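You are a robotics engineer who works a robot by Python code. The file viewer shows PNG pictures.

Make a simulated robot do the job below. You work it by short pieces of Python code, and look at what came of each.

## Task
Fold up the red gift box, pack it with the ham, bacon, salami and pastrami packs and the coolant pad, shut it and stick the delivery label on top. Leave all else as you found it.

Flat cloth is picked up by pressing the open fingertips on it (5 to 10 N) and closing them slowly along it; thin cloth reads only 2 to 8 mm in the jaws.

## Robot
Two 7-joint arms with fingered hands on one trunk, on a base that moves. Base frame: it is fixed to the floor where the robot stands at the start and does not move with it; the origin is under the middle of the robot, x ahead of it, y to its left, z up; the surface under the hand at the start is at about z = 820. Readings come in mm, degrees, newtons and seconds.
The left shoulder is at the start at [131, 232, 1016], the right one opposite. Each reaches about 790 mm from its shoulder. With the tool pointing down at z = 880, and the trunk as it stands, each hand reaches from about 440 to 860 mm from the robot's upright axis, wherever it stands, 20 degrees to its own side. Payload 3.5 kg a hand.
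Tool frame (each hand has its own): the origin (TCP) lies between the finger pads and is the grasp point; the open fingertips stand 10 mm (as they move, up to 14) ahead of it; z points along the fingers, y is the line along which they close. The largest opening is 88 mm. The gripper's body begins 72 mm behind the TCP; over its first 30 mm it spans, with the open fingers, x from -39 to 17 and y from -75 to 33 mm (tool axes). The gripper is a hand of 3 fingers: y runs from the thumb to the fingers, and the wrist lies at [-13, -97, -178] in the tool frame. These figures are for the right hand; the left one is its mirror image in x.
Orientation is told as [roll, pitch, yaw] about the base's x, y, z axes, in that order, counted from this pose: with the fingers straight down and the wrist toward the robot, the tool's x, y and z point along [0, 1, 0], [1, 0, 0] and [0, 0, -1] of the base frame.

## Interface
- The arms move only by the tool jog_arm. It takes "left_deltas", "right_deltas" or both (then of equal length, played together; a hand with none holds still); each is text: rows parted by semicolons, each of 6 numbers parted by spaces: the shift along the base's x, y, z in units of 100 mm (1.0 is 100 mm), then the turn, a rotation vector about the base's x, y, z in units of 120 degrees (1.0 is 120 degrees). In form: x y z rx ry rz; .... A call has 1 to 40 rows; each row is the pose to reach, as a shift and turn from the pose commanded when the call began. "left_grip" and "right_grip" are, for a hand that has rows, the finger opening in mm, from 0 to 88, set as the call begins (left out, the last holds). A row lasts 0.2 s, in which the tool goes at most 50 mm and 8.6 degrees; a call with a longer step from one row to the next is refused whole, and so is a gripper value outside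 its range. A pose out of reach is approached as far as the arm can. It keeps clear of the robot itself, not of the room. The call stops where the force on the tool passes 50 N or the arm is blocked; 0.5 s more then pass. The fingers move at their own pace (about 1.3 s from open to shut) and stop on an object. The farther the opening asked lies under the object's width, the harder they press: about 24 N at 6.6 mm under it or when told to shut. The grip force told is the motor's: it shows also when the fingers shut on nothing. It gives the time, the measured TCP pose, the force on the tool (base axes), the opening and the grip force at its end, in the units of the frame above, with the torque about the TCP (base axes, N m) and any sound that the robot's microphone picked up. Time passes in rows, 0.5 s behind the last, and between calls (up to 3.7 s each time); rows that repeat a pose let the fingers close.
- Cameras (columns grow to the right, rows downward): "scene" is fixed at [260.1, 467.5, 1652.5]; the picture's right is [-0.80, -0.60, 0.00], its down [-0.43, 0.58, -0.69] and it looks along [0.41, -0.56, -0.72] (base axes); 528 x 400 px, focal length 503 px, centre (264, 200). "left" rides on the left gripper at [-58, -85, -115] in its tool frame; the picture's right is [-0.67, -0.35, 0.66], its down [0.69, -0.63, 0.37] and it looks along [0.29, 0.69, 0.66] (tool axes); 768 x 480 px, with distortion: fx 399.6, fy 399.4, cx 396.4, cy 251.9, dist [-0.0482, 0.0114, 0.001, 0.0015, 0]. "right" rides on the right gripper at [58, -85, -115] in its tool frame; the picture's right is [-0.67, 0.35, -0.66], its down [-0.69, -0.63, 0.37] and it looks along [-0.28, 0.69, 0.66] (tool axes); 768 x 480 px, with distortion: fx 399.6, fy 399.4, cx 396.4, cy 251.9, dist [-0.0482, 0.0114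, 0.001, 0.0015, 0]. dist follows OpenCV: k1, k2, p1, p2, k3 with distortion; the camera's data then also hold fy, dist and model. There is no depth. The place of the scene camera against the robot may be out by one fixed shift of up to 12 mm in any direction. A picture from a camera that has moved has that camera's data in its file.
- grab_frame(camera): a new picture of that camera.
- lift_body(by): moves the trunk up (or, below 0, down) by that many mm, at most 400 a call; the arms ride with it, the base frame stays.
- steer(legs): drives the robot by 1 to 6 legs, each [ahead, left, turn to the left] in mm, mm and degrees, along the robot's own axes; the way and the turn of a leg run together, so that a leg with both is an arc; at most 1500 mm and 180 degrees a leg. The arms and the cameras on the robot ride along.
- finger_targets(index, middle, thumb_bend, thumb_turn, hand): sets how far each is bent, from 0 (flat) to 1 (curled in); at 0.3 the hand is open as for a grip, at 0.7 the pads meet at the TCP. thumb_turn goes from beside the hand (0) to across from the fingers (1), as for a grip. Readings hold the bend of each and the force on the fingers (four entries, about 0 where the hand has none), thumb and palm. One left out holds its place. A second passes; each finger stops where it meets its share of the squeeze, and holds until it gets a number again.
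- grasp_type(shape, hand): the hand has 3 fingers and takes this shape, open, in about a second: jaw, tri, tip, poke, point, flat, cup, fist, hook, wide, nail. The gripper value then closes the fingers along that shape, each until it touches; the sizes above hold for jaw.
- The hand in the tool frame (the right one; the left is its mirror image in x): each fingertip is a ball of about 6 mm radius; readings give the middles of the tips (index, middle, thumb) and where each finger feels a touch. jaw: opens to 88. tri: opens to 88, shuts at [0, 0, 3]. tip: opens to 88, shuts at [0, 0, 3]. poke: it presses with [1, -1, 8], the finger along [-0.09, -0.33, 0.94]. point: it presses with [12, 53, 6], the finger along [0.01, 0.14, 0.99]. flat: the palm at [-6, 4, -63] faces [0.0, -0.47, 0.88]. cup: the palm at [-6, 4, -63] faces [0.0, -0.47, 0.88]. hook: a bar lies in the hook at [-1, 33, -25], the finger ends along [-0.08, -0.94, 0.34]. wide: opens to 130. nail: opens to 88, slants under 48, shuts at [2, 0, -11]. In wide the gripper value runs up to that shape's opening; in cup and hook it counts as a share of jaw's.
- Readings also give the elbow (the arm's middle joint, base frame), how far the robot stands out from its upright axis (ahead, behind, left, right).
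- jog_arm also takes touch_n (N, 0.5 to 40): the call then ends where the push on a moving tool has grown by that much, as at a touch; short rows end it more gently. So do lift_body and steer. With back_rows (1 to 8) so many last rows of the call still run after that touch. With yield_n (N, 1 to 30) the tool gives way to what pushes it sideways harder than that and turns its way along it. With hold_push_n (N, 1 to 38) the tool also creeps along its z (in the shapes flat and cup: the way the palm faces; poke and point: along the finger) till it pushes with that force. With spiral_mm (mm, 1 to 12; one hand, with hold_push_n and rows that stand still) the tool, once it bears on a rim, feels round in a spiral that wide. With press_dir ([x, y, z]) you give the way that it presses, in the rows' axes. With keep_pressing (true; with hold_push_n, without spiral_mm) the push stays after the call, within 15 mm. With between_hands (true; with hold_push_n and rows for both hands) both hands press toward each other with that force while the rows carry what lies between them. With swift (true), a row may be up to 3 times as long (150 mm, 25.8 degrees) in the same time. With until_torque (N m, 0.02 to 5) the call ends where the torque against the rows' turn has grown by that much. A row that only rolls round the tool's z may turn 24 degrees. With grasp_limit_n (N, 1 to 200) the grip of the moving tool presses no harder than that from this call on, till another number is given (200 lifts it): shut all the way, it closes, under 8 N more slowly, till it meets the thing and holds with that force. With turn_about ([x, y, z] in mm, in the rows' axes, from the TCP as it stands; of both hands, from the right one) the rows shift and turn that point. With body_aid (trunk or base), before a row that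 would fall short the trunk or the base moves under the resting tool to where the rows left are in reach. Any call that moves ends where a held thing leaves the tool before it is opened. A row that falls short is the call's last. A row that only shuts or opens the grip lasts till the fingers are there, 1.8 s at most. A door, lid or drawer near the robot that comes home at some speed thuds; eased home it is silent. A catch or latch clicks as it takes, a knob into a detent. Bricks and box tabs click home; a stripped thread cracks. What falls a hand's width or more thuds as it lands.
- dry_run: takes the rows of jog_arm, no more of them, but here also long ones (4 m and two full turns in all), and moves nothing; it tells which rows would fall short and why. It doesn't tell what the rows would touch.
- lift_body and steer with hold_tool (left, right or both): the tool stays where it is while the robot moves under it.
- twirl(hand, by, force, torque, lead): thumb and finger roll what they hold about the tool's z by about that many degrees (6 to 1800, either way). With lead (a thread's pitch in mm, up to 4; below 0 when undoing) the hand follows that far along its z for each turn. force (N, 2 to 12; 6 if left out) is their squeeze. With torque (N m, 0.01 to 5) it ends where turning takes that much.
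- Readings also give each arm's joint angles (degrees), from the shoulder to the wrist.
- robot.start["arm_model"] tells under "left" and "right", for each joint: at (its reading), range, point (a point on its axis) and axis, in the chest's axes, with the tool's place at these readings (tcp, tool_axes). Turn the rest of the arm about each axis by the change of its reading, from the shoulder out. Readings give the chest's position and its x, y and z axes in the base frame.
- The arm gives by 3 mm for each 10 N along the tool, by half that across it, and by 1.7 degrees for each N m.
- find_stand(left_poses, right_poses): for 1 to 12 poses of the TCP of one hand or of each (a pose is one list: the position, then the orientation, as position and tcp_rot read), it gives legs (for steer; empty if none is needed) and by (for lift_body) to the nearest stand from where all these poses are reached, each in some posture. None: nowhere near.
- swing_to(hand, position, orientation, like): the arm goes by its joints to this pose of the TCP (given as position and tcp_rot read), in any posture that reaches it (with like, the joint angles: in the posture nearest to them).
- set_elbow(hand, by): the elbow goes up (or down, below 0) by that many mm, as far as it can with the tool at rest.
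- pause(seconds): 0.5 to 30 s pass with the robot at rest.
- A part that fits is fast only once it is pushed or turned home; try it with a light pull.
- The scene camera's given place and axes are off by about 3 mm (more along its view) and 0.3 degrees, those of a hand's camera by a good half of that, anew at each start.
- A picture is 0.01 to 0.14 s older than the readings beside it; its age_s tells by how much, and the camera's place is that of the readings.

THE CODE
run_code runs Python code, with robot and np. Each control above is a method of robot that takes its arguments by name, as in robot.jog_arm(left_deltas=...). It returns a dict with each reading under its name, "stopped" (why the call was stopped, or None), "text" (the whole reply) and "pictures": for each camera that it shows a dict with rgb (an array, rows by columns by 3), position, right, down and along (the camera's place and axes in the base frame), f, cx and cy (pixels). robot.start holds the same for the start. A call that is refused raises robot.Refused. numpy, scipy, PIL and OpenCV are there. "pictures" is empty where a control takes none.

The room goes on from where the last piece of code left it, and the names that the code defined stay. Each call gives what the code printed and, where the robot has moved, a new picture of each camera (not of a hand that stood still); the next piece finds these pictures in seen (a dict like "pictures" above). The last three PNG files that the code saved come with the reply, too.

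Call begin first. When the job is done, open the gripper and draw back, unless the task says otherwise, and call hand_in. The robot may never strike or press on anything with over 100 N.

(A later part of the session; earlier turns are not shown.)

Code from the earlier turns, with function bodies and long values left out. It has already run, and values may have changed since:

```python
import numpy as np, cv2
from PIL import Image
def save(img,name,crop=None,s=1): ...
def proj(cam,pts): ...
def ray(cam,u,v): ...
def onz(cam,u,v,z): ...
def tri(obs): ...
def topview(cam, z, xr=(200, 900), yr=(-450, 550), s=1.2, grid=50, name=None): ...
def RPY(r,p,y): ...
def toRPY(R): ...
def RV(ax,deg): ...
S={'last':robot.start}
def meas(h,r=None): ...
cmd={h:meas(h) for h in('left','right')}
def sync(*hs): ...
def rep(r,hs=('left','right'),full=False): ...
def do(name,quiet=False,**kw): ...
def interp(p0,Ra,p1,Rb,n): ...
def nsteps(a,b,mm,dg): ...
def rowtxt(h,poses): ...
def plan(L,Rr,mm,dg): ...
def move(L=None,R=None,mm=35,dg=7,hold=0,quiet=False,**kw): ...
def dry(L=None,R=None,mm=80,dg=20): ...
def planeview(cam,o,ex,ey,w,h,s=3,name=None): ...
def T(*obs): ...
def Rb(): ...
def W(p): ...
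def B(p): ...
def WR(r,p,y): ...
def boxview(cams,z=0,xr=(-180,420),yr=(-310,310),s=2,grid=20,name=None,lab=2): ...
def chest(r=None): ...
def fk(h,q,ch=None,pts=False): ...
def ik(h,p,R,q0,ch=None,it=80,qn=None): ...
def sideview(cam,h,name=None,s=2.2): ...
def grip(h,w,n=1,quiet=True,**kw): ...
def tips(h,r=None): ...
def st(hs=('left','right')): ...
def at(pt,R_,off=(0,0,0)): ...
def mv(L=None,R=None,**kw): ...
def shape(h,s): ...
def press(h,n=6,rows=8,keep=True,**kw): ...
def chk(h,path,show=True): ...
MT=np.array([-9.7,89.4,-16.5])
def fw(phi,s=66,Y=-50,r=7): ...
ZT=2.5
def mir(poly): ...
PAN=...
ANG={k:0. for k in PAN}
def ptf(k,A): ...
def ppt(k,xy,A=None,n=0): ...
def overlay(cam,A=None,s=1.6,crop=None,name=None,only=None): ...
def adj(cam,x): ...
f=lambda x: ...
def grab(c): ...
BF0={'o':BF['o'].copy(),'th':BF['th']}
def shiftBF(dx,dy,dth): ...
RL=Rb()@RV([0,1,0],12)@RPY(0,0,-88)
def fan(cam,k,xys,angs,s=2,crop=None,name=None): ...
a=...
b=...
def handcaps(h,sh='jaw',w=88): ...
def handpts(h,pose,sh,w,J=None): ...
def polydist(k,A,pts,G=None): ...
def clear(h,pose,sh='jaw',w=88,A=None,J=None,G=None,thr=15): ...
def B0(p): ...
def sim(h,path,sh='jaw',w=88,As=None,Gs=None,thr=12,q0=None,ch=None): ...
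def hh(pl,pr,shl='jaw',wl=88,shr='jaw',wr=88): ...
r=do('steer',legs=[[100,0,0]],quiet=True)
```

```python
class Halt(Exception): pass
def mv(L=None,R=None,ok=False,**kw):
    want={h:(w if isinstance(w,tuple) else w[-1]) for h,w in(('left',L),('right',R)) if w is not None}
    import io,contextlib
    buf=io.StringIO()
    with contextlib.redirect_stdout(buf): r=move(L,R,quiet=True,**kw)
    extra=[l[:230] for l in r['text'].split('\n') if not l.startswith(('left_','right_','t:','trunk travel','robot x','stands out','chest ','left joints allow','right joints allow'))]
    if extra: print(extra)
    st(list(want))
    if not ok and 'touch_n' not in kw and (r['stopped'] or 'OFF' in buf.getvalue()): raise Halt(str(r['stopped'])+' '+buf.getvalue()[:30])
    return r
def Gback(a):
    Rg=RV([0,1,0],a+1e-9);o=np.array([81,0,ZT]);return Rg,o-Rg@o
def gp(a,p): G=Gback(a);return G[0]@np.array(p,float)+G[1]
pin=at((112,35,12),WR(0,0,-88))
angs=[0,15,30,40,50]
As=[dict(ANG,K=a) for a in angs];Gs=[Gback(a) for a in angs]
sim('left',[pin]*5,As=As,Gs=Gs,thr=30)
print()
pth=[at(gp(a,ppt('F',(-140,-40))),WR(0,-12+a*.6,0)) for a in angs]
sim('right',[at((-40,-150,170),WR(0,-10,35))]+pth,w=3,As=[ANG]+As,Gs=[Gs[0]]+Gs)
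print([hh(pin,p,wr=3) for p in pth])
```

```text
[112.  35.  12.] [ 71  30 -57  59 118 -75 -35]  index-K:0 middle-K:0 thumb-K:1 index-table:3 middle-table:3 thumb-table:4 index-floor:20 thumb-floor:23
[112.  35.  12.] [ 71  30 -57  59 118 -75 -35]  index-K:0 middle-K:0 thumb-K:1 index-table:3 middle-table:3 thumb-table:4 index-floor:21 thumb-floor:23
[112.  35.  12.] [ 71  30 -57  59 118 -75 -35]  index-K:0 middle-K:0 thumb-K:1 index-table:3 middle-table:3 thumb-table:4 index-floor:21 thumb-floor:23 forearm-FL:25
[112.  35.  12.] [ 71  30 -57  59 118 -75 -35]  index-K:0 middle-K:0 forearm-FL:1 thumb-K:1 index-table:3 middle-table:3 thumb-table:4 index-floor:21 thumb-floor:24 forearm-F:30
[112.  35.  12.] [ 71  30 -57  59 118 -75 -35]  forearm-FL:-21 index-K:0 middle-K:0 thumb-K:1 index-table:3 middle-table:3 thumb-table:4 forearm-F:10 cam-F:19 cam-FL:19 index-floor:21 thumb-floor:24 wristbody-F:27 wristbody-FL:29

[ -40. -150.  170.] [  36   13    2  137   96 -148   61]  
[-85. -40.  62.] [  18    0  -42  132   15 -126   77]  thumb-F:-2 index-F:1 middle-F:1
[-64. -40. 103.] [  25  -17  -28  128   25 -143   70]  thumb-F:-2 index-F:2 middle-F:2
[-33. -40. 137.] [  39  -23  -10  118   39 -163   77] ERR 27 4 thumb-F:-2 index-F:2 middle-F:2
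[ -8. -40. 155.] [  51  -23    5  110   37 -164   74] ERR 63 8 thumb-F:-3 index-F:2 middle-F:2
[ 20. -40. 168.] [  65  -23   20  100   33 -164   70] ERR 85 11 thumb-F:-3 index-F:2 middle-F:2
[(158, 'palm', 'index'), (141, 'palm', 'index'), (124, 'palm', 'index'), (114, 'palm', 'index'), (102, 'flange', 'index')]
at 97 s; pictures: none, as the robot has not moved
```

```python
def elb(h,pose,up,q0=None,ch=None):
    "IK with elbow raised: up = nominal joint-2/3 bias"
    q=np.array(S['last'][h+'_joint angles'] if q0 is None else q0,float)
    q,e,ea,J=ik(h,*pose,q,ch=ch,it=60)
    z0=J[3][1][2]
    for k in range(80):
        pp,RR,J=fk(h,q,ch)
        dz=up-(B(J[3][1])[2])
        if abs(dz)<3: break
        Jm=np.array([np.r_[np.cross(a,pp-b)/300,a] for a,b in J]).T
        n=np.linalg.svd(Jm)[2][-1];g=sum(n[i]*np.cross(J[i][0],J[3][1]-J[i][1])[2] for i in range(3))
        q2,e,ea,J=ik(h,*pose,q+n*np.sign(g*dz)*3,ch=ch,it=4)
        if e>2: break
        q=q2
    return q
pin=at((112,72,12),WR(0,0,-92))
ql=elb('left',pin,330)
sim('left',[pin]*5,As=As,Gs=Gs,thr=30,q0=ql)
for yaw in (0,20):
    pth=[at(gp(a,ppt('F',(-140,-45))),WR(0,-14+a*.6,yaw)) for a in angs]
    qr=elb('right',pth[0],300)
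    sim('right',pth,w=3,As=As,Gs=Gs,q0=qr)
```

```text
[112.  72.  12.] [  92   38 -104   59  164  -56  -65]  index-K:0 middle-K:0 thumb-K:1 thumb-KL:1 index-table:3 middle-table:3 thumb-table:4 index-floor:17 thumb-SL:25 thumb-floor:26
[112.  72.  12.] [  92   38 -104   59  164  -56  -65]  index-K:0 middle-K:0 thumb-K:1 thumb-KL:1 index-table:3 middle-table:3 thumb-table:4 index-floor:17 thumb-SL:26 thumb-floor:27
[112.  72.  12.] [  92   38 -104   59  164  -56  -65]  index-K:0 middle-K:0 thumb-K:1 thumb-KL:1 index-table:3 middle-table:3 thumb-table:4 index-floor:17 thumb-SL:26 thumb-floor:27
[112.  72.  12.] [  92   38 -104   59  164  -56  -65]  index-K:0 middle-K:0 thumb-K:1 thumb-KL:1 index-table:3 middle-table:3 thumb-table:4 index-floor:18 thumb-SL:26 thumb-floor:27
[112.  72.  12.] [  92   38 -104   59  164  -56  -65]  index-K:0 middle-K:0 thumb-K:1 thumb-KL:1 index-table:3 middle-table:3 thumb-table:4 forearm-FL:18 index-floor:18 cam-FL:24 thumb-SL:27 thumb-floor:27
[-85. -45.  62.] [ -4 -23 -37 132 -13 -95  36]  thumb-F:-2 index-F:1 middle-F:1
[-64. -45. 103.] [  18  -23  -26  129    8 -129   52] ERR 10 2 thumb-F:-2 index-F:2 middle-F:2
[-33. -45. 137.] [  38  -23  -11  120   31 -156   68] ERR 30 5 thumb-F:-3 index-F:2 middle-F:2
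[ -8. -45. 155.] [  50  -23    2  111   39 -164   74] ERR 48 6 thumb-F:-3 index-F:2 middle-F:2
[ 20. -45. 168.] [  62  -23   17  101   35 -164   71] ERR 71 9 thumb-F:-3 index-F:2 middle-F:2
[-85. -45.  62.] [ -2 -23 -27 136  13 -99  15]  thumb-F:-2 index-F:-1 middle-F:4
[-64. -45. 103.] [  19  -23  -18  132   28 -132   36] ERR 4 1 thumb-F:-3 index-F:-1 middle-F:4
[-33. -45. 137.] [  39  -23   -5  122   48 -160   56] ERR 24 4 thumb-F:-3 index-F:-1 middle-F:4
[ -8. -45. 155.] [  51  -23    9  112   48 -164   57] ERR 56 7 thumb-F:-3 index-F:0 middle-F:4
[ 20. -45. 168.] [  65  -23   23  102   41 -164   53] ERR 80 11 thumb-F:-4 index-F:-1 middle-F:3
at 97 s; pictures: none, as the robot has not moved
```

```python
SEED={'left':np.array([70,55,-50,100,90,-80,20.]),'right':np.array([70,55,-50,100,90,-80,20.])}
for yaw in (0,15):
    pth=[at(gp(a,ppt('F',(-140,-45))),WR(0,-14+a*.6,yaw)) for a in angs]
    qr=elb('right',pth[0],290,q0=SEED['right'])
    sim('right',pth,w=3,As=As,Gs=Gs,q0=qr)
r=mv(L=[at((90,20,90),WR(0,0,-85)),at((110,72,100),WR(0,0,-85))])
r=mv(R=[at((-80,-110,110),WR(0,-18,35)),at((-30,-170,150),WR(0,-20,45))])
r=do('set_elbow',hand='right',by=150,quiet=True);st(['right']);print(B(r['right_elbow']))
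```

```text
[-85. -45.  62.] [  87   34  -95  135   72 -131  168]  thumb-F:-2 index-F:1 middle-F:1
[-64. -45. 103.] [  93   41  -86  132   81 -116  151]  thumb-F:-2 index-F:2 middle-F:2
[-33. -45. 137.] [  96   45  -78  123   92 -106  133]  thumb-F:-3 index-F:2 middle-F:2
[ -8. -45. 155.] [  97   45  -75  113  100 -103  122]  thumb-F:-3 index-F:2 middle-F:2
[ 20. -45. 168.] [  97   43  -73  102  108 -103  111]  thumb-F:-3 index-F:2 middle-F:2
[-85. -45.  62.] [  84   43  -95  138   51 -109  142]  thumb-F:-2 index-F:0 middle-F:4
[-64. -45. 103.] [ 94  47 -89 134  68 -96 130]  thumb-F:-2 index-F:0 middle-F:4
[-33. -45. 137.] [100  50 -85 124  85 -87 113]  thumb-F:-3 index-F:0 middle-F:4
[ -8. -45. 155.] [103  49 -83 114  97 -85 101]  thumb-F:-3 index-F:0 middle-F:3
[ 20. -45. 168.] [104  46 -83 102 107 -86  90]  thumb-F:-3 index-F:0 middle-F:3
L B [110.   73.7  97.9] rpy [ -0.3  -0.2 -85. ] F [-0.4  0.3  1. ] tips [[109.4, 22.9, 96.2], [123.8, 25.4, 94.9], [105.5, 123.8, 97.3]] ff [0.1, 0.0, 0.1, 0.0, 0.0, 0.0] w 85.5 q [75, 42, -54, 73, 123, -80, -23]
["right hand out of reach, approached as far as the arm can: row 1 (row 1: the arm would meet the robot's body; short by 19.0 mm and 3.0 degrees)"]
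R B [-95.5 -89.   68.6] rpy [ -0.1 -17.8  28.4] F [ 0.2 -0.3  0.2] tips [[-38.3, -46.3, 112.8], [-21.0, -59.2, 110.9], [-83.5, -43.0, 120.1]] ff [0.0, 0.0, 0.1, 0.0, 0.0, 0.1] w 0.1 q [0, -9, -18, 144, 36, -103, 16]
Traceback (most recent call last):
  File "code31", line 8, in <module>
    r=mv(R=[at((-80,-110,110),WR(0,-18,35)),at((-30,-170,150),WR(0,-20,45))])
  File "code29", line 11, in mv
    if not ok and 'touch_n' not in kw and (r['stopped'] or 'OFF' in buf.getvalue()): raise Halt(str(r['stopped'])+' '+buf.getvalue()[:30])
                                                                                     ^^^^^^^^^^^^^^^^^^^^^^^^^^^^^^^^^^^^^^^^^^^^^^^^^^^^^
Halt: None OFF right 132.2 16.8
t: 99.3
l
at 99 s; pictures: scene, right, left
```

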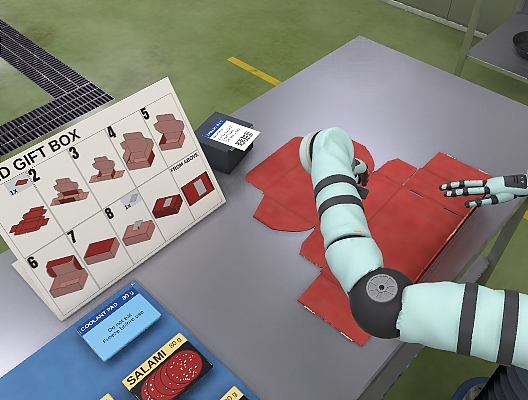

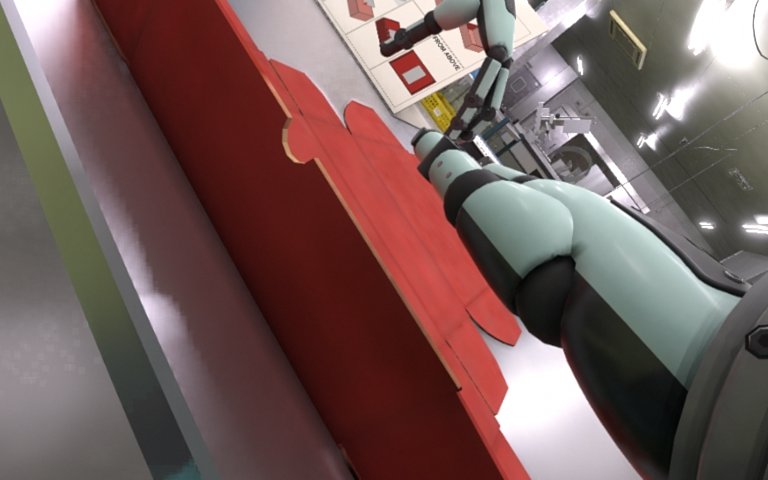

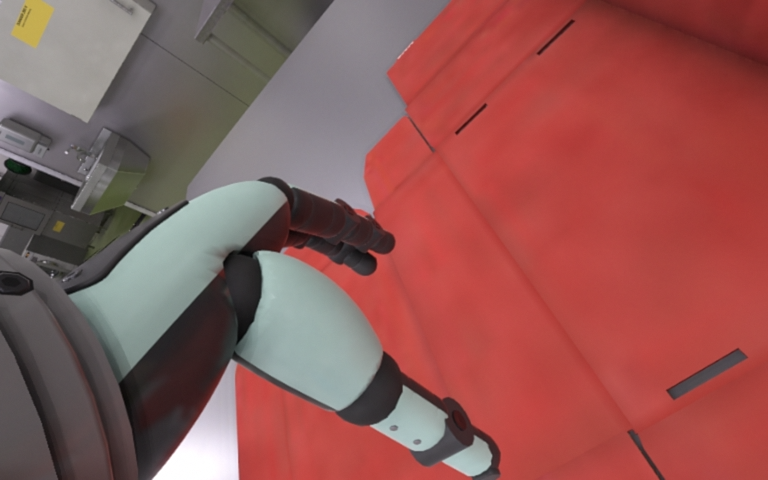

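```python
print(B(S['last']['right_elbow']))
pth=[at((-20,-100,95),WR(0,-18,32)),at((10,-130,120),WR(0,-18,45))]
sim('right',pth,sh='flat');dry(R=pth)
r=mv(R=pth)
r=do('set_elbow',hand='right',by=150,quiet=True);st(['right']);print(B(r['right_elbow']),r['text'][-200:])
```

```text
[-434.5 -189.1   21.4]
[ -20. -100.   95.] [  19  -10   -2  132   50 -112   15]  
[  10. -130.  120.] [  31   -3   11  124   76 -125   15]  
every row is in reach
right fingertips at the last pose, as now bent (base frame): [[479.0, -342.0, 985.0], [498.0, -351.0, 983.0], [434.0, -348.0, 993.0]]
R B [  11.2 -129.8  118.3] rpy [  0.1 -17.9  44.9] F [ 0.5 -0.3  0.7] tips [[54.0, -72.7, 162.7], [74.2, -80.2, 160.7], [9.6, -82.5, 170.0]] ff [0.0, 0.1, 0.0, 0.1, 0.0, 0.1] w 0.1 q [30, 20, -3, 124, 77, -103, 22]
R B [  10.8 -129.6  118.3] rpy [  0.  -18.   44.9] F [ 0.  -0.3 -0.5] tips [[53.5, -72.5, 162.8], [73.7, -80.1, 160.9], [9.1, -82.3, 170.0]] ff [0.1, 0.1, 0.1, 0.1, 0.0, 0.0] w 0.1 q [43, 60, -35, 125, 70, -59, 37]
[-246.4 -475.7  203.1] ng: [-37.9, -228.5, -6.1]
stands out: [636.0, 254.0, 428.0, 540.0]
chest position: [-15.5, -229.5, 1141.5]
chest axes: [[0.9828, -0.1063, -0.1511], [0.1076, 0.9942, 0.0004], [0.1502, -0.0166, 0.9885]]
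at 102 s; pictures: scene, right
```

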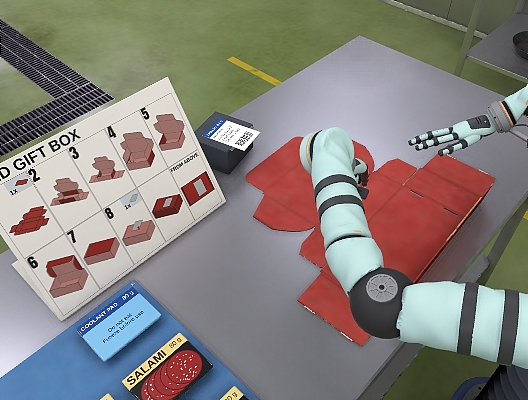

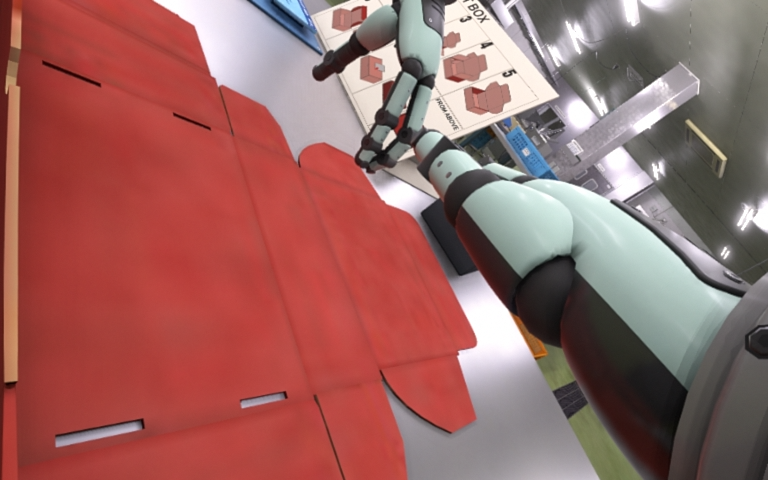

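```python
overlay(seen['right'],name='a.png')
shape('right','jaw')
r=mv(L=at((112,66,30),WR(0,0,-88)))
r=do('set_elbow',hand='left',by=70,quiet=True);st(['left']);print(B(r['left_elbow']))
r=mv(L=at((112,66,0),WR(0,0,-88)),touch_n=3,mm=4)
r=press('left',14,rows=8)
pth=[at(gp(a,ppt('F',(-140,-45))),WR(0,-14+a*.6,8)) for a in angs]
pre=at(ppt('F',(-185,-45)),WR(0,-14,8))
sim('right',[pre]+pth,w=3,As=[ANG]+As,Gs=[Gs[0]]+Gs)
sim('left',[meas('left')]*5,As=As,Gs=Gs,thr=30)
```

```text
L B [110.9  65.9  27.5] rpy [ -0.3  -0.1 -88. ] F [-0.2  0.7 -0.2] tips [[107.7, 15.1, 25.7], [122.2, 16.9, 24.4], [109.0, 116.1, 27.0]] ff [0.0, 0.0, 0.0, 0.0, 0.0, 0.0] w 85.5 q [70, 36, -54, 65, 120, -78, -34]
L B [112.8  65.   27.6] rpy [ -0.2  -0.2 -88. ] F [0.2 0.4 0.5] tips [[109.5, 14.3, 25.9], [124.1, 16.1, 24.6], [110.9, 115.3, 27.0]] ff [0.1, 0.0, 0.1, 0.0, 0.0, 0.0] w 85.5 q [85, 42, -86, 66, 142, -58, -47]
[-105.4  326.3  295.1]
["stopped in row 6 (left hand): the force on the tool changed by as much as was asked; the commanded pose now lies on the row's line, as far along as the tool got"]
L B [111.7  64.2  11.4] rpy [ -0.3  -0.2 -88. ] F [-0.6  0.  -0.5] tips [[108.4, 13.5, 9.7], [121.6, 14.1, 8.5], [109.8, 114.5, 10.8]] ff [0.1, 0.3, 0.0, 0.1, 0.0, 0.1] w 85.5 q [83, 40, -85, 64, 141, -58, -49]
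L B [111.7  66.3  10.9] rpy [  0.1  -1.5 -88. ] F [-1.6  2.6 14.7] tips [[108.4, 15.6, 10.3], [121.6, 16.2, 9.2], [109.8, 116.6, 9.2]] ff [0.0, 14.2, 0.0, 0.0, 0.7, 0.0] w 79.7 q [82, 40, -84, 63, 142, -58, -50]
[-89. -45. 107.] [  42   22  -50  140   57 -147  116]  
[-85. -45.  62.] [  44   29  -60  136   46 -131  115]  thumb-F:-2 index-F:1 middle-F:3
[-64. -45. 103.] [  47   22  -44  132   72 -148  117]  thumb-F:-2 index-F:1 middle-F:3
[-33. -45. 137.] [  56   20  -35  122   98 -161  126]  thumb-F:-3 index-F:1 middle-F:3
[ -8. -45. 155.] [  63   21  -33  112  107 -160  125]  thumb-F:-3 index-F:1 middle-F:3
[ 20. -45. 168.] [  68   20  -30  101  112 -160  120]  thumb-F:-3 index-F:1 middle-F:2
[112.  66.  11.] [ 82  39 -83  62 142 -59 -51]  thumb-K:-1 index-K:0 middle-K:0 thumb-KL:1 thumb-table:1 index-table:3 middle-table:3 index-floor:20 thumb-SL:22 thumb-floor:22
[112.  66.  11.] [ 82  39 -83  62 142 -59 -51]  thumb-K:-1 index-K:0 middle-K:0 thumb-KL:1 thumb-table:1 index-table:3 middle-table:3 index-floor:20 thumb-floor:22 thumb-SL:23
[112.  66.  11.] [ 82  39 -83  62 142 -59 -51]  thumb-K:-1 index-K:0 middle-K:0 thumb-KL:1 thumb-table:1 index-table:3 middle-table:3 index-floor:21 thumb-SL:23 thumb-floor:23
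[112.  66.  11.] [ 82  39 -83  62 142 -59 -51]  thumb-K:-1 index-K:0 middle-K:0 thumb-KL:1 thumb-table:1 index-table:3 middle-table:3 index-floor:21 thumb-SL:23 thumb-floor:23
[112.  66.  11.] [ 82  39 -83  62 142 -59 -51]  thumb-K:-1 index-K:0 middle-K:0 thumb-KL:1 thumb-table:1 index-table:3 middle-table:3 forearm-FL:7 cam-FL:21 index-floor:21 thumb-SL:23 thumb-floor:23 wristbody-FL:30
at 109 s; pictures: scene, right, left, a.png
```

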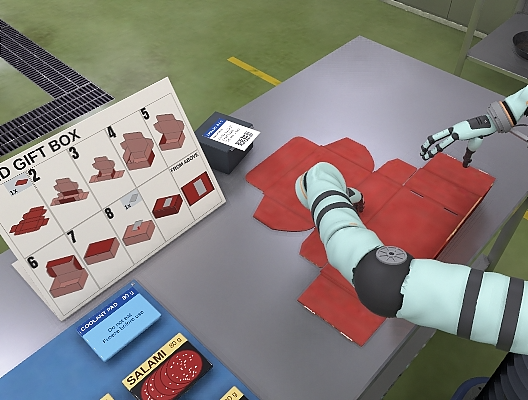

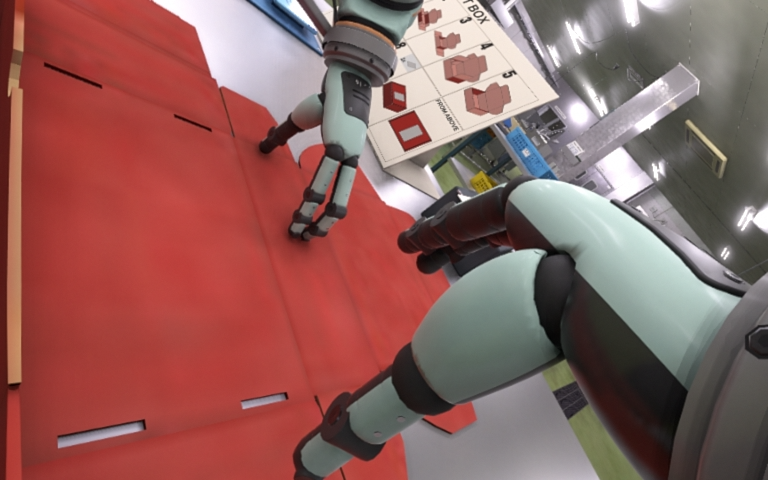

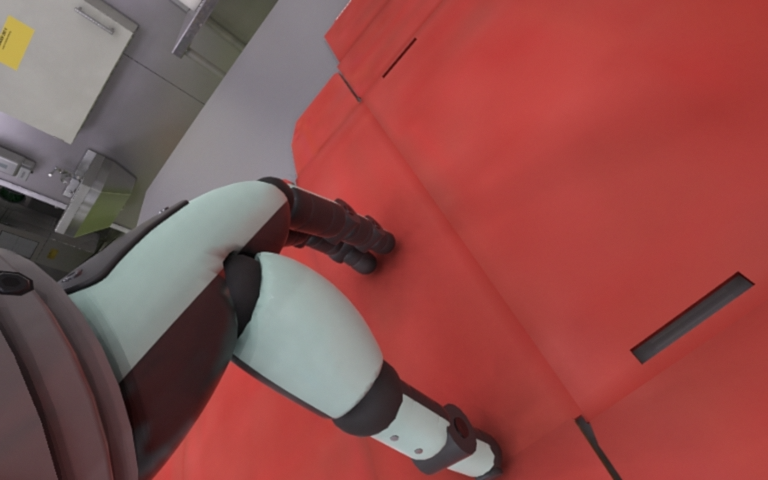

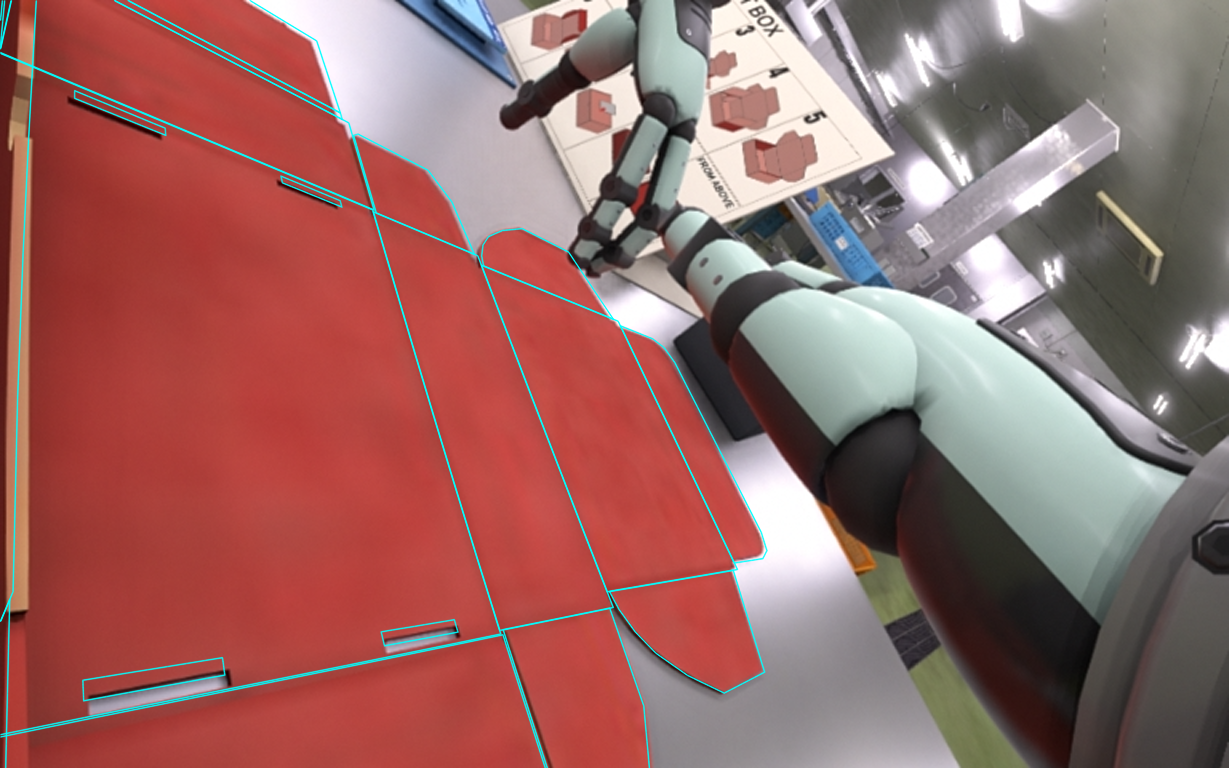

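```python
r=mv(R=at((-50,-70,125),WR(0,-14,20)),right_grip=36)
r=do('set_elbow',hand='right',by=90,quiet=True);st(['right']);print(B(r['right_elbow']))
r=mv(R=[at(ppt('F',(-182,-45)),WR(0,-12,5))],mm=15)
r=mv(R=[at(ppt('F',(-141,-45)),WR(0,-12,5))],mm=8)
r=grip('right',0,n=2,grasp_limit_n=10);st()
```

```text
R B [-50.6 -69.8 126.1] rpy [  0.  -13.9  19.7] F [-0.   0.4 -0.8] tips [[-30.3, -57.6, 129.0], [-25.4, -69.9, 129.1], [-74.6, -78.6, 117.0]] ff [0.0, 0.0, 0.1, 0.0, 0.0, 0.0] w 37.9 q [51, 40, -46, 140, 60, -115, 98]
R B [-50.4 -68.7 124.3] rpy [  0.  -14.   19.8] F [ 0.4 -0.4 -0.3] tips [[-29.6, -55.4, 127.1], [-25.2, -68.8, 127.3], [-72.9, -76.1, 115.9]] ff [0.0, 0.1, 0.0, 0.1, 0.0, 0.0] w 35.8 q [68, 51, -63, 140, 59, -104, 110]
[-161.5 -414.   246.8]
R B [-87.5 -44.9 102.8] rpy [  0.4 -12.    4.8] F [-1.2 -0.1  0.2] tips [[-63.9, -37.3, 104.8], [-63.1, -51.4, 104.9], [-111.4, -46.2, 95.3]] ff [0.0, 0.0, 0.0, 0.1, 0.1, 0.1] w 35.8 q [68, 35, -70, 140, 77, -144, 150]
R B [-84.8 -45.   63.3] rpy [  0.4 -12.    4.8] F [-0.2  1.   0.5] tips [[-61.2, -37.5, 65.3], [-60.3, -51.6, 65.4], [-108.7, -46.3, 55.8]] ff [0.0, 0.1, 0.0, 0.0, 0.0, 0.0] w 35.8 q [65, 36, -75, 136, 63, -134, 143]
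L B [111.6  66.1  11.4] rpy [  0.1  -1.2 -88. ] F [-0.5  2.3 14.6] tips [[108.4, 15.4, 10.6], [122.7, 16.3, 8.0], [108.9, 111.5, 8.3]] ff [0.0, 12.4, 0.1, 0.0, 2.4, 0.1] w 77.4 q [82, 40, -84, 63, 142, -58, -50]
R B [-85.2 -45.1  63.3] rpy [  0.4 -12.    4.8] F [ 0.2 -0.1  0.6] tips [[-80.9, -39.2, 61.8], [-79.7, -53.7, 61.3], [-91.5, -45.4, 60.4]] ff [6.3, 1.8, 0.0, 0.0, 8.6, 0.0] w 0.0 q [65, 36, -75, 136, 63, -134, 143]
at 118 s; pictures: scene, right
```

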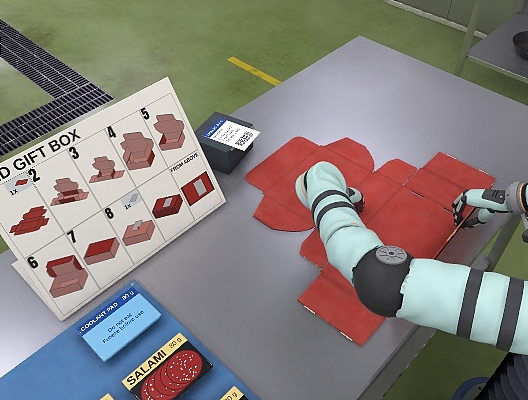

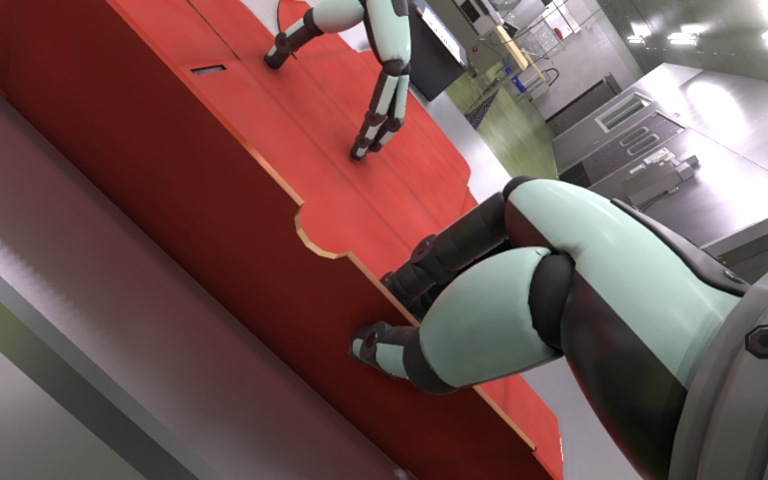

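```python
p0=B(meas('right')[0]);sync('right')
def swingpose(a): return at(gp(a,p0),Rb()@RV([0,1,0],a*.8+1e-9)@RPY(0,-12,5))
sim('right',[swingpose(a) for a in(15,30,45)],w=3)
r=mv(R=[swingpose(a) for a in(5,10,15,20,25,30)],mm=6,hold=2);st(['left'])
```

```text
[-64. -45. 104.] [  72   39  -63  130   84 -126  133]  
[-32. -45. 138.] [  78   40  -57  117  100 -121  122]  
[  7. -45. 163.] [  83   37  -54   98  114 -121  109]  
R B [-32.1 -45.3 135.7] rpy [ 1.9 11.8  5.2] F [-1.3  0.8 -2.2] tips [[-28.9, -39.4, 132.6], [-27.1, -53.8, 132.6], [-39.1, -45.6, 135.6]] ff [5.4, 2.8, 0.0, 0.0, 8.7, 0.0] w 0.3 q [77, 39, -56, 118, 100, -123, 123]
L B [111.9  66.2  11.4] rpy [  0.2  -1.1 -87.9] F [-0.   1.1 13.9] tips [[108.7, 15.4, 10.5], [122.1, 15.5, 9.2], [110.2, 112.7, 9.6]] ff [0.1, 11.7, 0.0, 0.0, 2.4, 0.0] w 75.8 q [82, 40, -84, 63, 142, -58, -50]
at 125 s; pictures: scene, right
```

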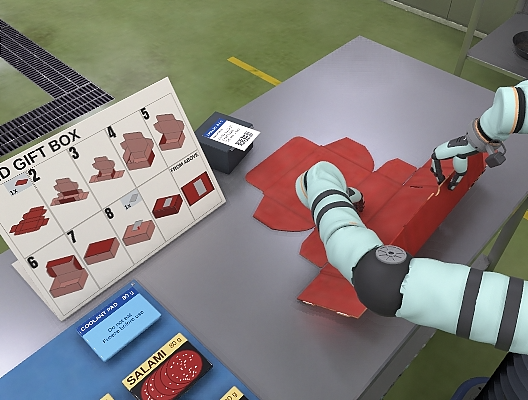

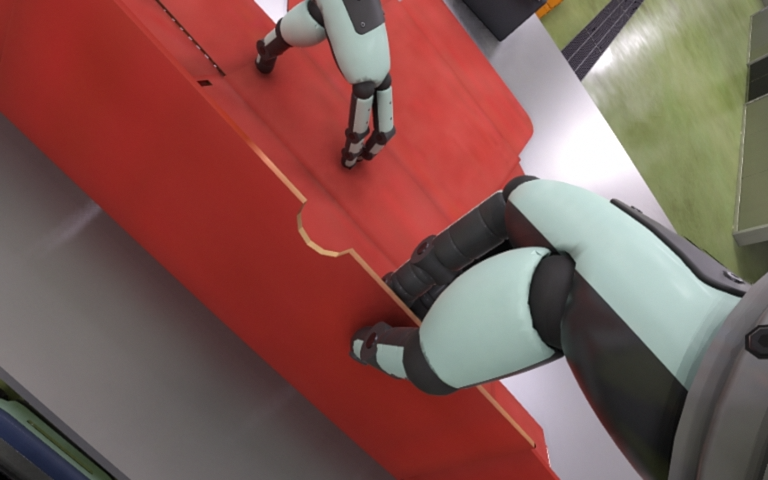

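```python
r=mv(R=[swingpose(a) for a in(35,40,45,50)],mm=6,hold=6);st(['left'])
g1=grab('scene');g2=grab('left')
save(g1['rgb'],'a.png',(220,80,528,360),3);save(g2['rgb'],'b.png')
r=mv(R=[swingpose(a) for a in(45,40,35,30,25)],mm=6,hold=4)
r=mv(R=[swingpose(a) for a in(20,)],mm=6,hold=4)
```

```text
R B [ 19.6 -44.1 168.8] rpy [ 3.4 28.   5.6] F [-0.6  2.1 -1.3] tips [[21.3, -38.7, 163.6], [23.5, -52.6, 164.4], [12.5, -43.7, 171.0]] ff [5.7, 2.8, 0.0, 0.0, 8.9, 0.0] w 0.0 q [84, 35, -52, 92, 119, -125, 108]
L B [112.7  65.2  11.1] rpy [  0.2  -1.2 -87.9] F [ 0.3 -0.8 13.7] tips [[109.5, 14.4, 10.2], [122.8, 14.6, 9.0], [110.4, 112.0, 9.5]] ff [0.1, 11.0, 0.0, 0.1, 3.2, 0.1] w 75.8 q [82, 40, -84, 63, 142, -58, -50]
R B [-43.  -45.8 128.4] rpy [1.1 8.  4.8] F [-1.8 -0.5 -0.2] tips [[-39.6, -40.6, 124.0], [-37.8, -54.4, 125.7], [-49.9, -46.0, 127.4]] ff [5.6, 3.0, 0.0, 0.0, 8.7, 0.1] w 0.0 q [76, 39, -58, 123, 96, -124, 128]
R B [-55.3 -45.7 114.7] rpy [1.3 4.1 4.8] F [0.2 1.1 0.1] tips [[-51.6, -40.3, 110.6], [-49.9, -54.2, 112.3], [-62.1, -45.8, 113.2]] ff [5.4, 2.9, 0.1, 0.0, 8.9, 0.0] w 0.0 q [75, 40, -61, 128, 90, -125, 132]
at 137 s; pictures: scene, right, a.png, b.png
```

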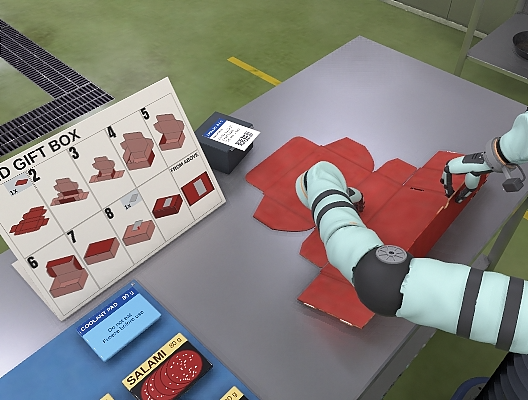

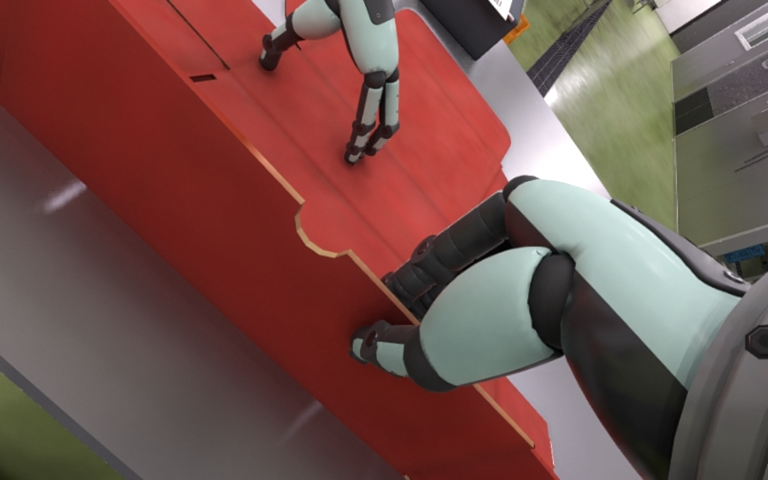

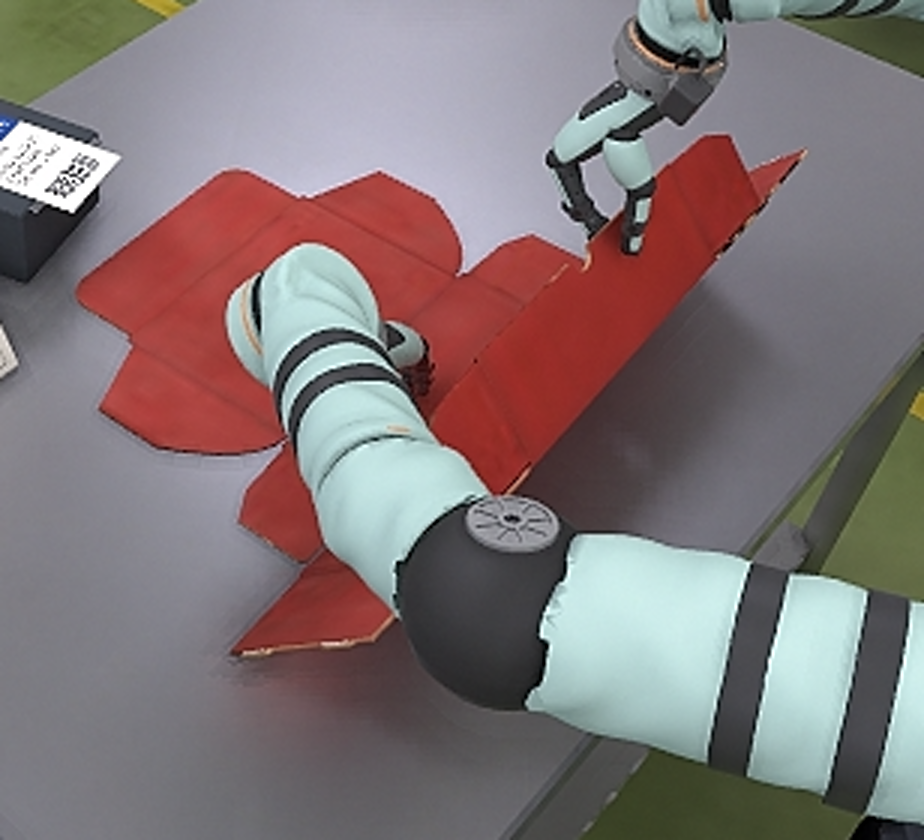

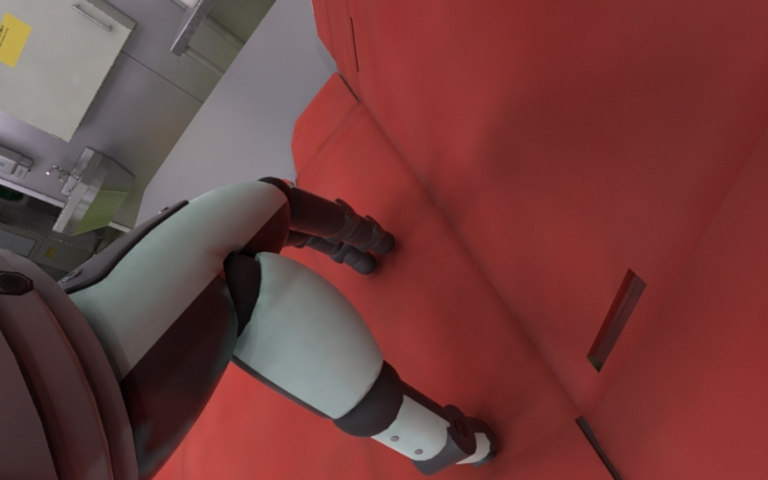

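```python
sync('left')
r=mv(L=[at((110,66,70),WR(0,0,-88)),at((80,110,130),WR(0,0,-80))],mm=15)
r=mv(R=[swingpose(a) for a in(15,10,5,0)],mm=5,hold=3)
ANG['K']=20
overlay(grab('scene'),s=3.5,crop=(220,80,528,360),name='a.png');overlay(grab('right'),name='b.png');
```

```text
L B [ 80.7 109.9 125. ] rpy [ -0.3   0.8 -79.9] F [ 0.2 -0.1 -0.5] tips [[84.6, 59.2, 122.4], [97.8, 61.3, 121.0], [72.1, 159.3, 124.8]] ff [0.0, 0.0, 0.0, 0.0, 0.0, 0.0] w 80.6 q [94, 59, -87, 88, 138, -57, -29]
R B [-85.4 -45.7  61.5] rpy [ -0.3 -12.1   4.9] F [-0.1  0.4  1.7] tips [[-80.7, -40.4, 58.6], [-79.4, -54.2, 59.6], [-91.5, -45.8, 58.1]] ff [5.8, 2.7, 0.1, 0.1, 8.7, 0.0] w 0.0 q [65, 35, -76, 136, 64, -136, 144]
at 147 s; pictures: scene, right, left, a.png, b.png
```

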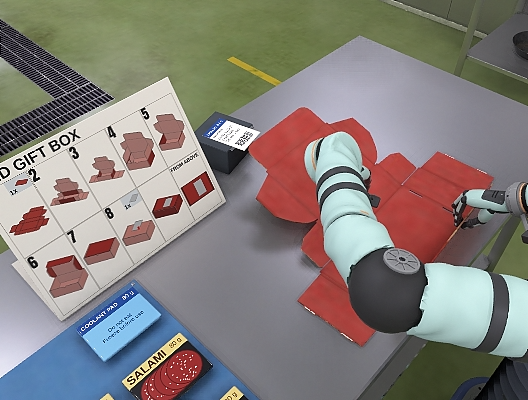

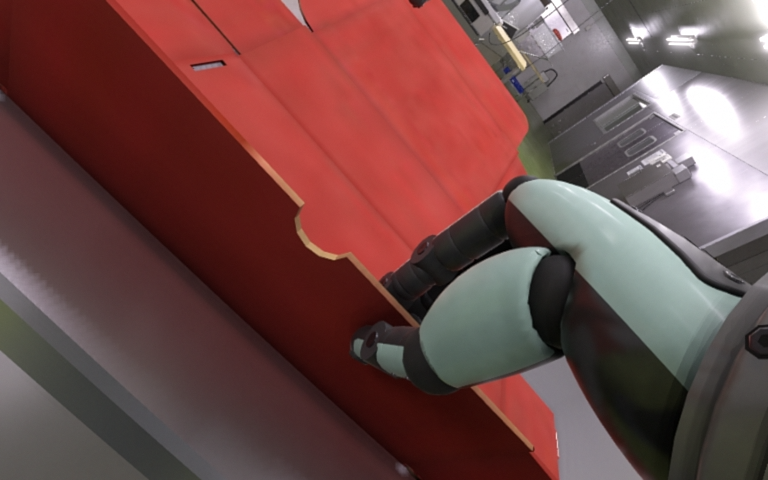

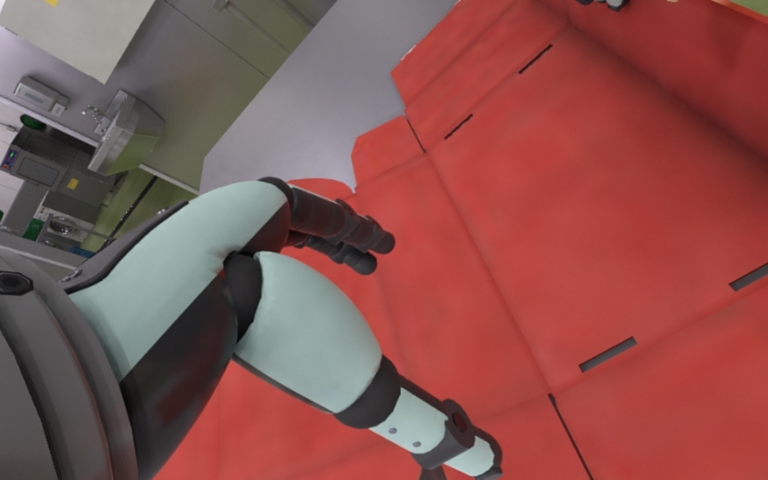

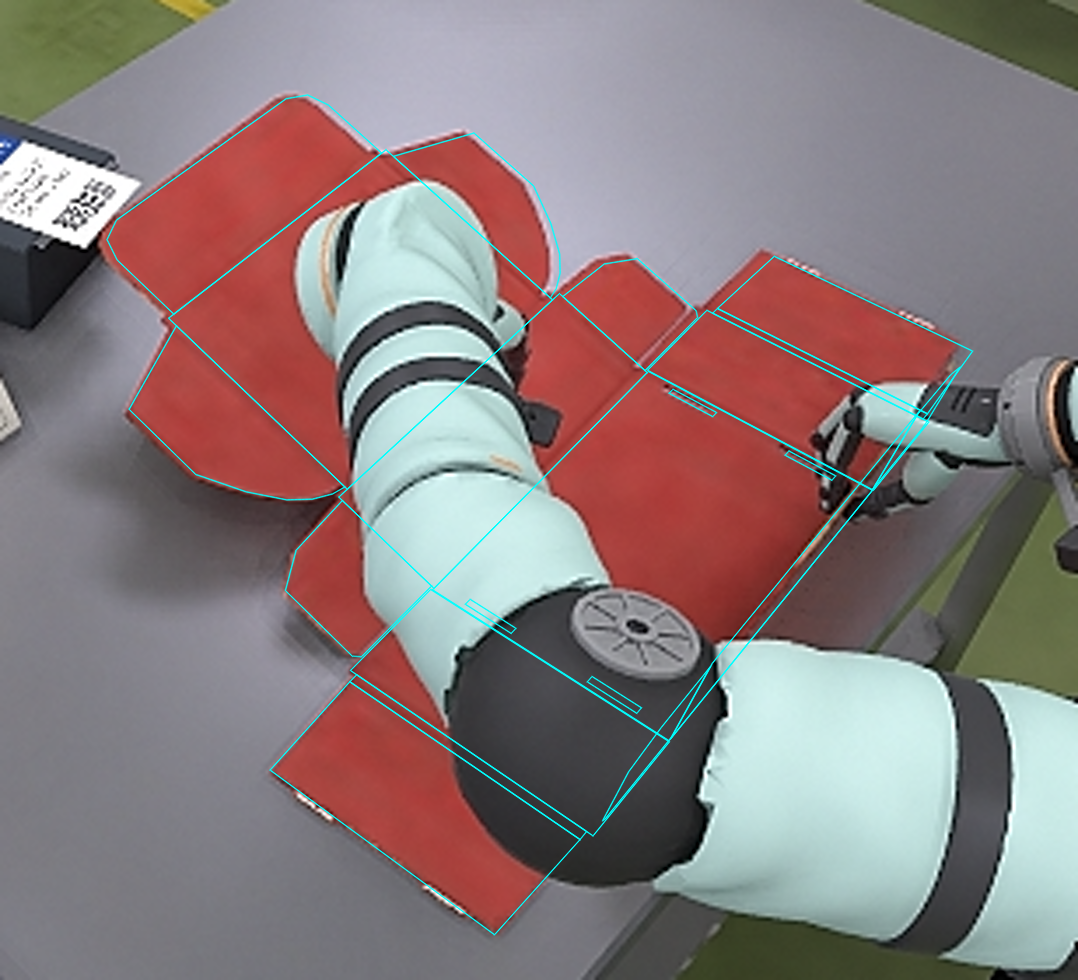

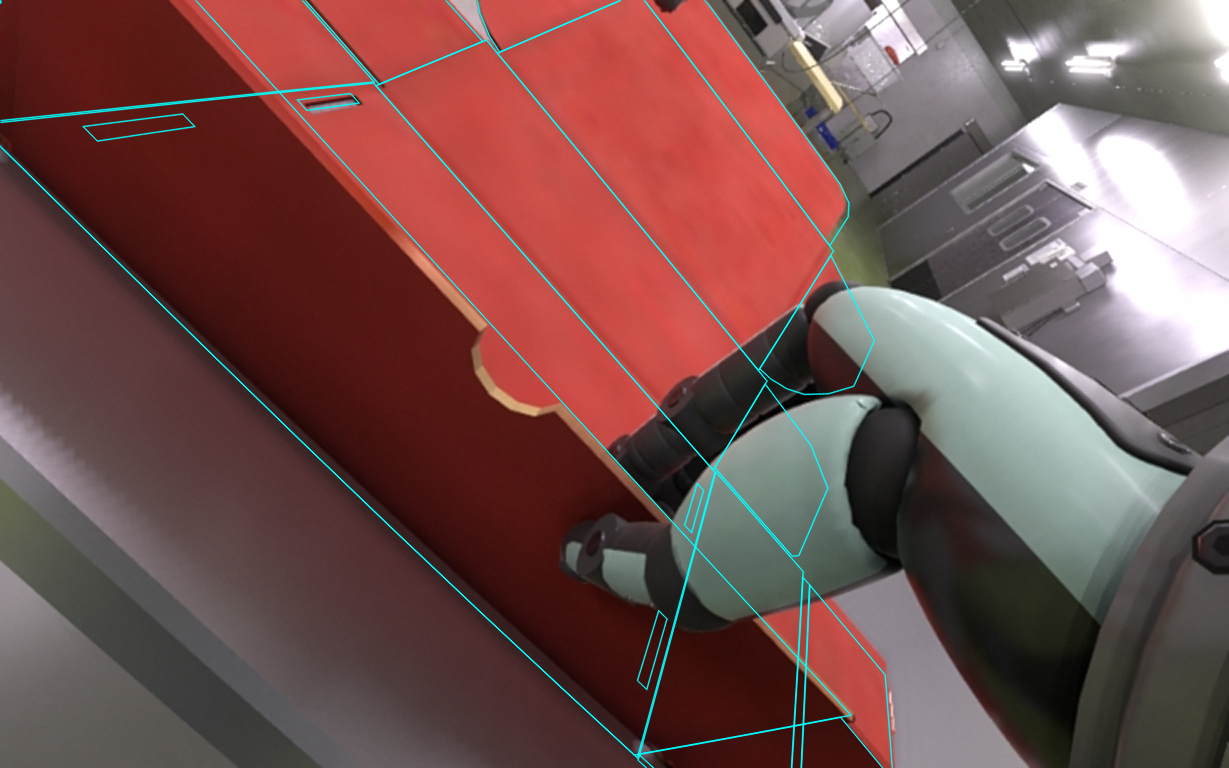

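```python
ANG['F']=87
def mind(h,pose,sh,w,A,panels,J=None,parts=None):
    N,pts,rr=handpts(h,pose,sh,w,J);m=1e9
    for k in panels:
        d=polydist(k,A,pts)-rr
        if parts is not None: d=d[~np.isin(N,parts)]
        m=min(m,d.min())
    return m
res=[]
for X in(-35,-20,-5,10):
  for yaw in(0,-30,-60,-88):
    for pit in(0,-15,-30):
      for lean in(0,-15,-30):
        R_=Rb()@RV([0,1,0],lean+1e-9)@RPY(0,pit,yaw);ps=at((X,0,12),R_)
        A=dict(ANG,K=135)
        res.append((round(mind('left',ps,'jaw',0,A,['K','KL','lid','DL','tuck','F','FL'])),X,yaw,pit,lean))
for X in(-35,-20,-5,10): print(sorted([r_ for r_ in res if r_[1]==X])[::-1][:4])
def hookpose(phi,psi,lag,s=128,Y=-122,w=30):
    # lid frame: u along lid (away from crease), n = inner normal
    a=np.radians(phi);u=np.array([np.cos(a),0,np.sin(a)]);n=np.array([-np.sin(a),0,np.cos(a)])
    tip=np.array([81,Y,ZT])+s*u-8.5*n
    b=np.radians(phi-lag);u2=np.array([np.cos(b),0,np.sin(b)]);n2=np.array([-np.sin(b),0,np.cos(b)])
    z=np.cos(np.radians(psi))*np.array([0,1,0.])-np.sin(np.radians(psi))*u2;y=-n2
    R_=Rb()@np.c_[np.cross(y,z),y,z]
    return at(tip,R_,(-2,w/2+6,3))
key=[(20,-20,0),(40,-15,5),(60,-5,10),(80,5,15),(100,15,18),(120,22,20),(135,25,22)]
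pth=[hookpose(*k) for k in key]
qr=elb('right',pth[0],200,q0=SEED['right'])
sim('right',pth,w=30,As=[dict(ANG,K=k[0]) for k in key],q0=qr,thr=20)
```

```text
[(-1, -35, -30, -15, 0), (-4, -35, 0, 0, -15), (-4, -35, 0, -15, 0), (-4, -35, -30, 0, -15)]
[(-4, -20, 0, 0, -15), (-4, -20, 0, -15, 0), (-5, -20, -30, 0, -15), (-7, -20, -30, -15, 0)]
[(-9, -5, -60, 0, -30), (-10, -5, -30, 0, -30), (-11, -5, 0, -30, -30), (-11, -5, -30, -15, -15)]
[(-11, 10, 0, 0, -30), (-11, 10, 0, -15, -15), (-11, 10, 0, -30, 0), (-11, 10, -88, -15, 0)]
[ 198. -126.   58.] [ 61  42 -57  60 138 -39  99]  index-DR:0 middle-DR:0 middle-lid:2 index-lid:5 middle-table:9 palm-table:11 index-table:13 palm-DR:15 palm-KR:15
[ 173. -125.   96.] [ 56  47 -51  73 133 -33  87]  middle-DR:-1 index-DR:0 middle-lid:2 index-lid:5 palm-DR:13
[ 137. -125.  124.] [ 52  52 -47  83 129 -32  75]  middle-DR:-2 index-DR:1 middle-lid:2 index-lid:5 palm-DR:9
[  94. -125.  138.] [ 47  58 -44  96 120 -28  66]  middle-DR:-2 index-DR:2 middle-lid:3 palm-DR:3 index-lid:4 thumb-DR:19
[  47. -124.  136.] [ 43  65 -47 109 101 -16  62]  middle-DR:-2 index-DR:2 palm-DR:2 index-lid:4 middle-lid:4 thumb-DR:12
[   3. -124.  117.] [ 28  62 -37 118  62 -11  72]  middle-DR:-3 palm-DR:0 index-DR:2 index-lid:3 middle-lid:4 thumb-DR:7
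[ -24. -124.   94.] [ 17  56 -33 120  46  -4  62]  middle-DR:-3 palm-DR:0 index-DR:2 index-lid:3 middle-lid:4 thumb-DR:4
at 147 s; pictures: none, as the robot has not moved
```

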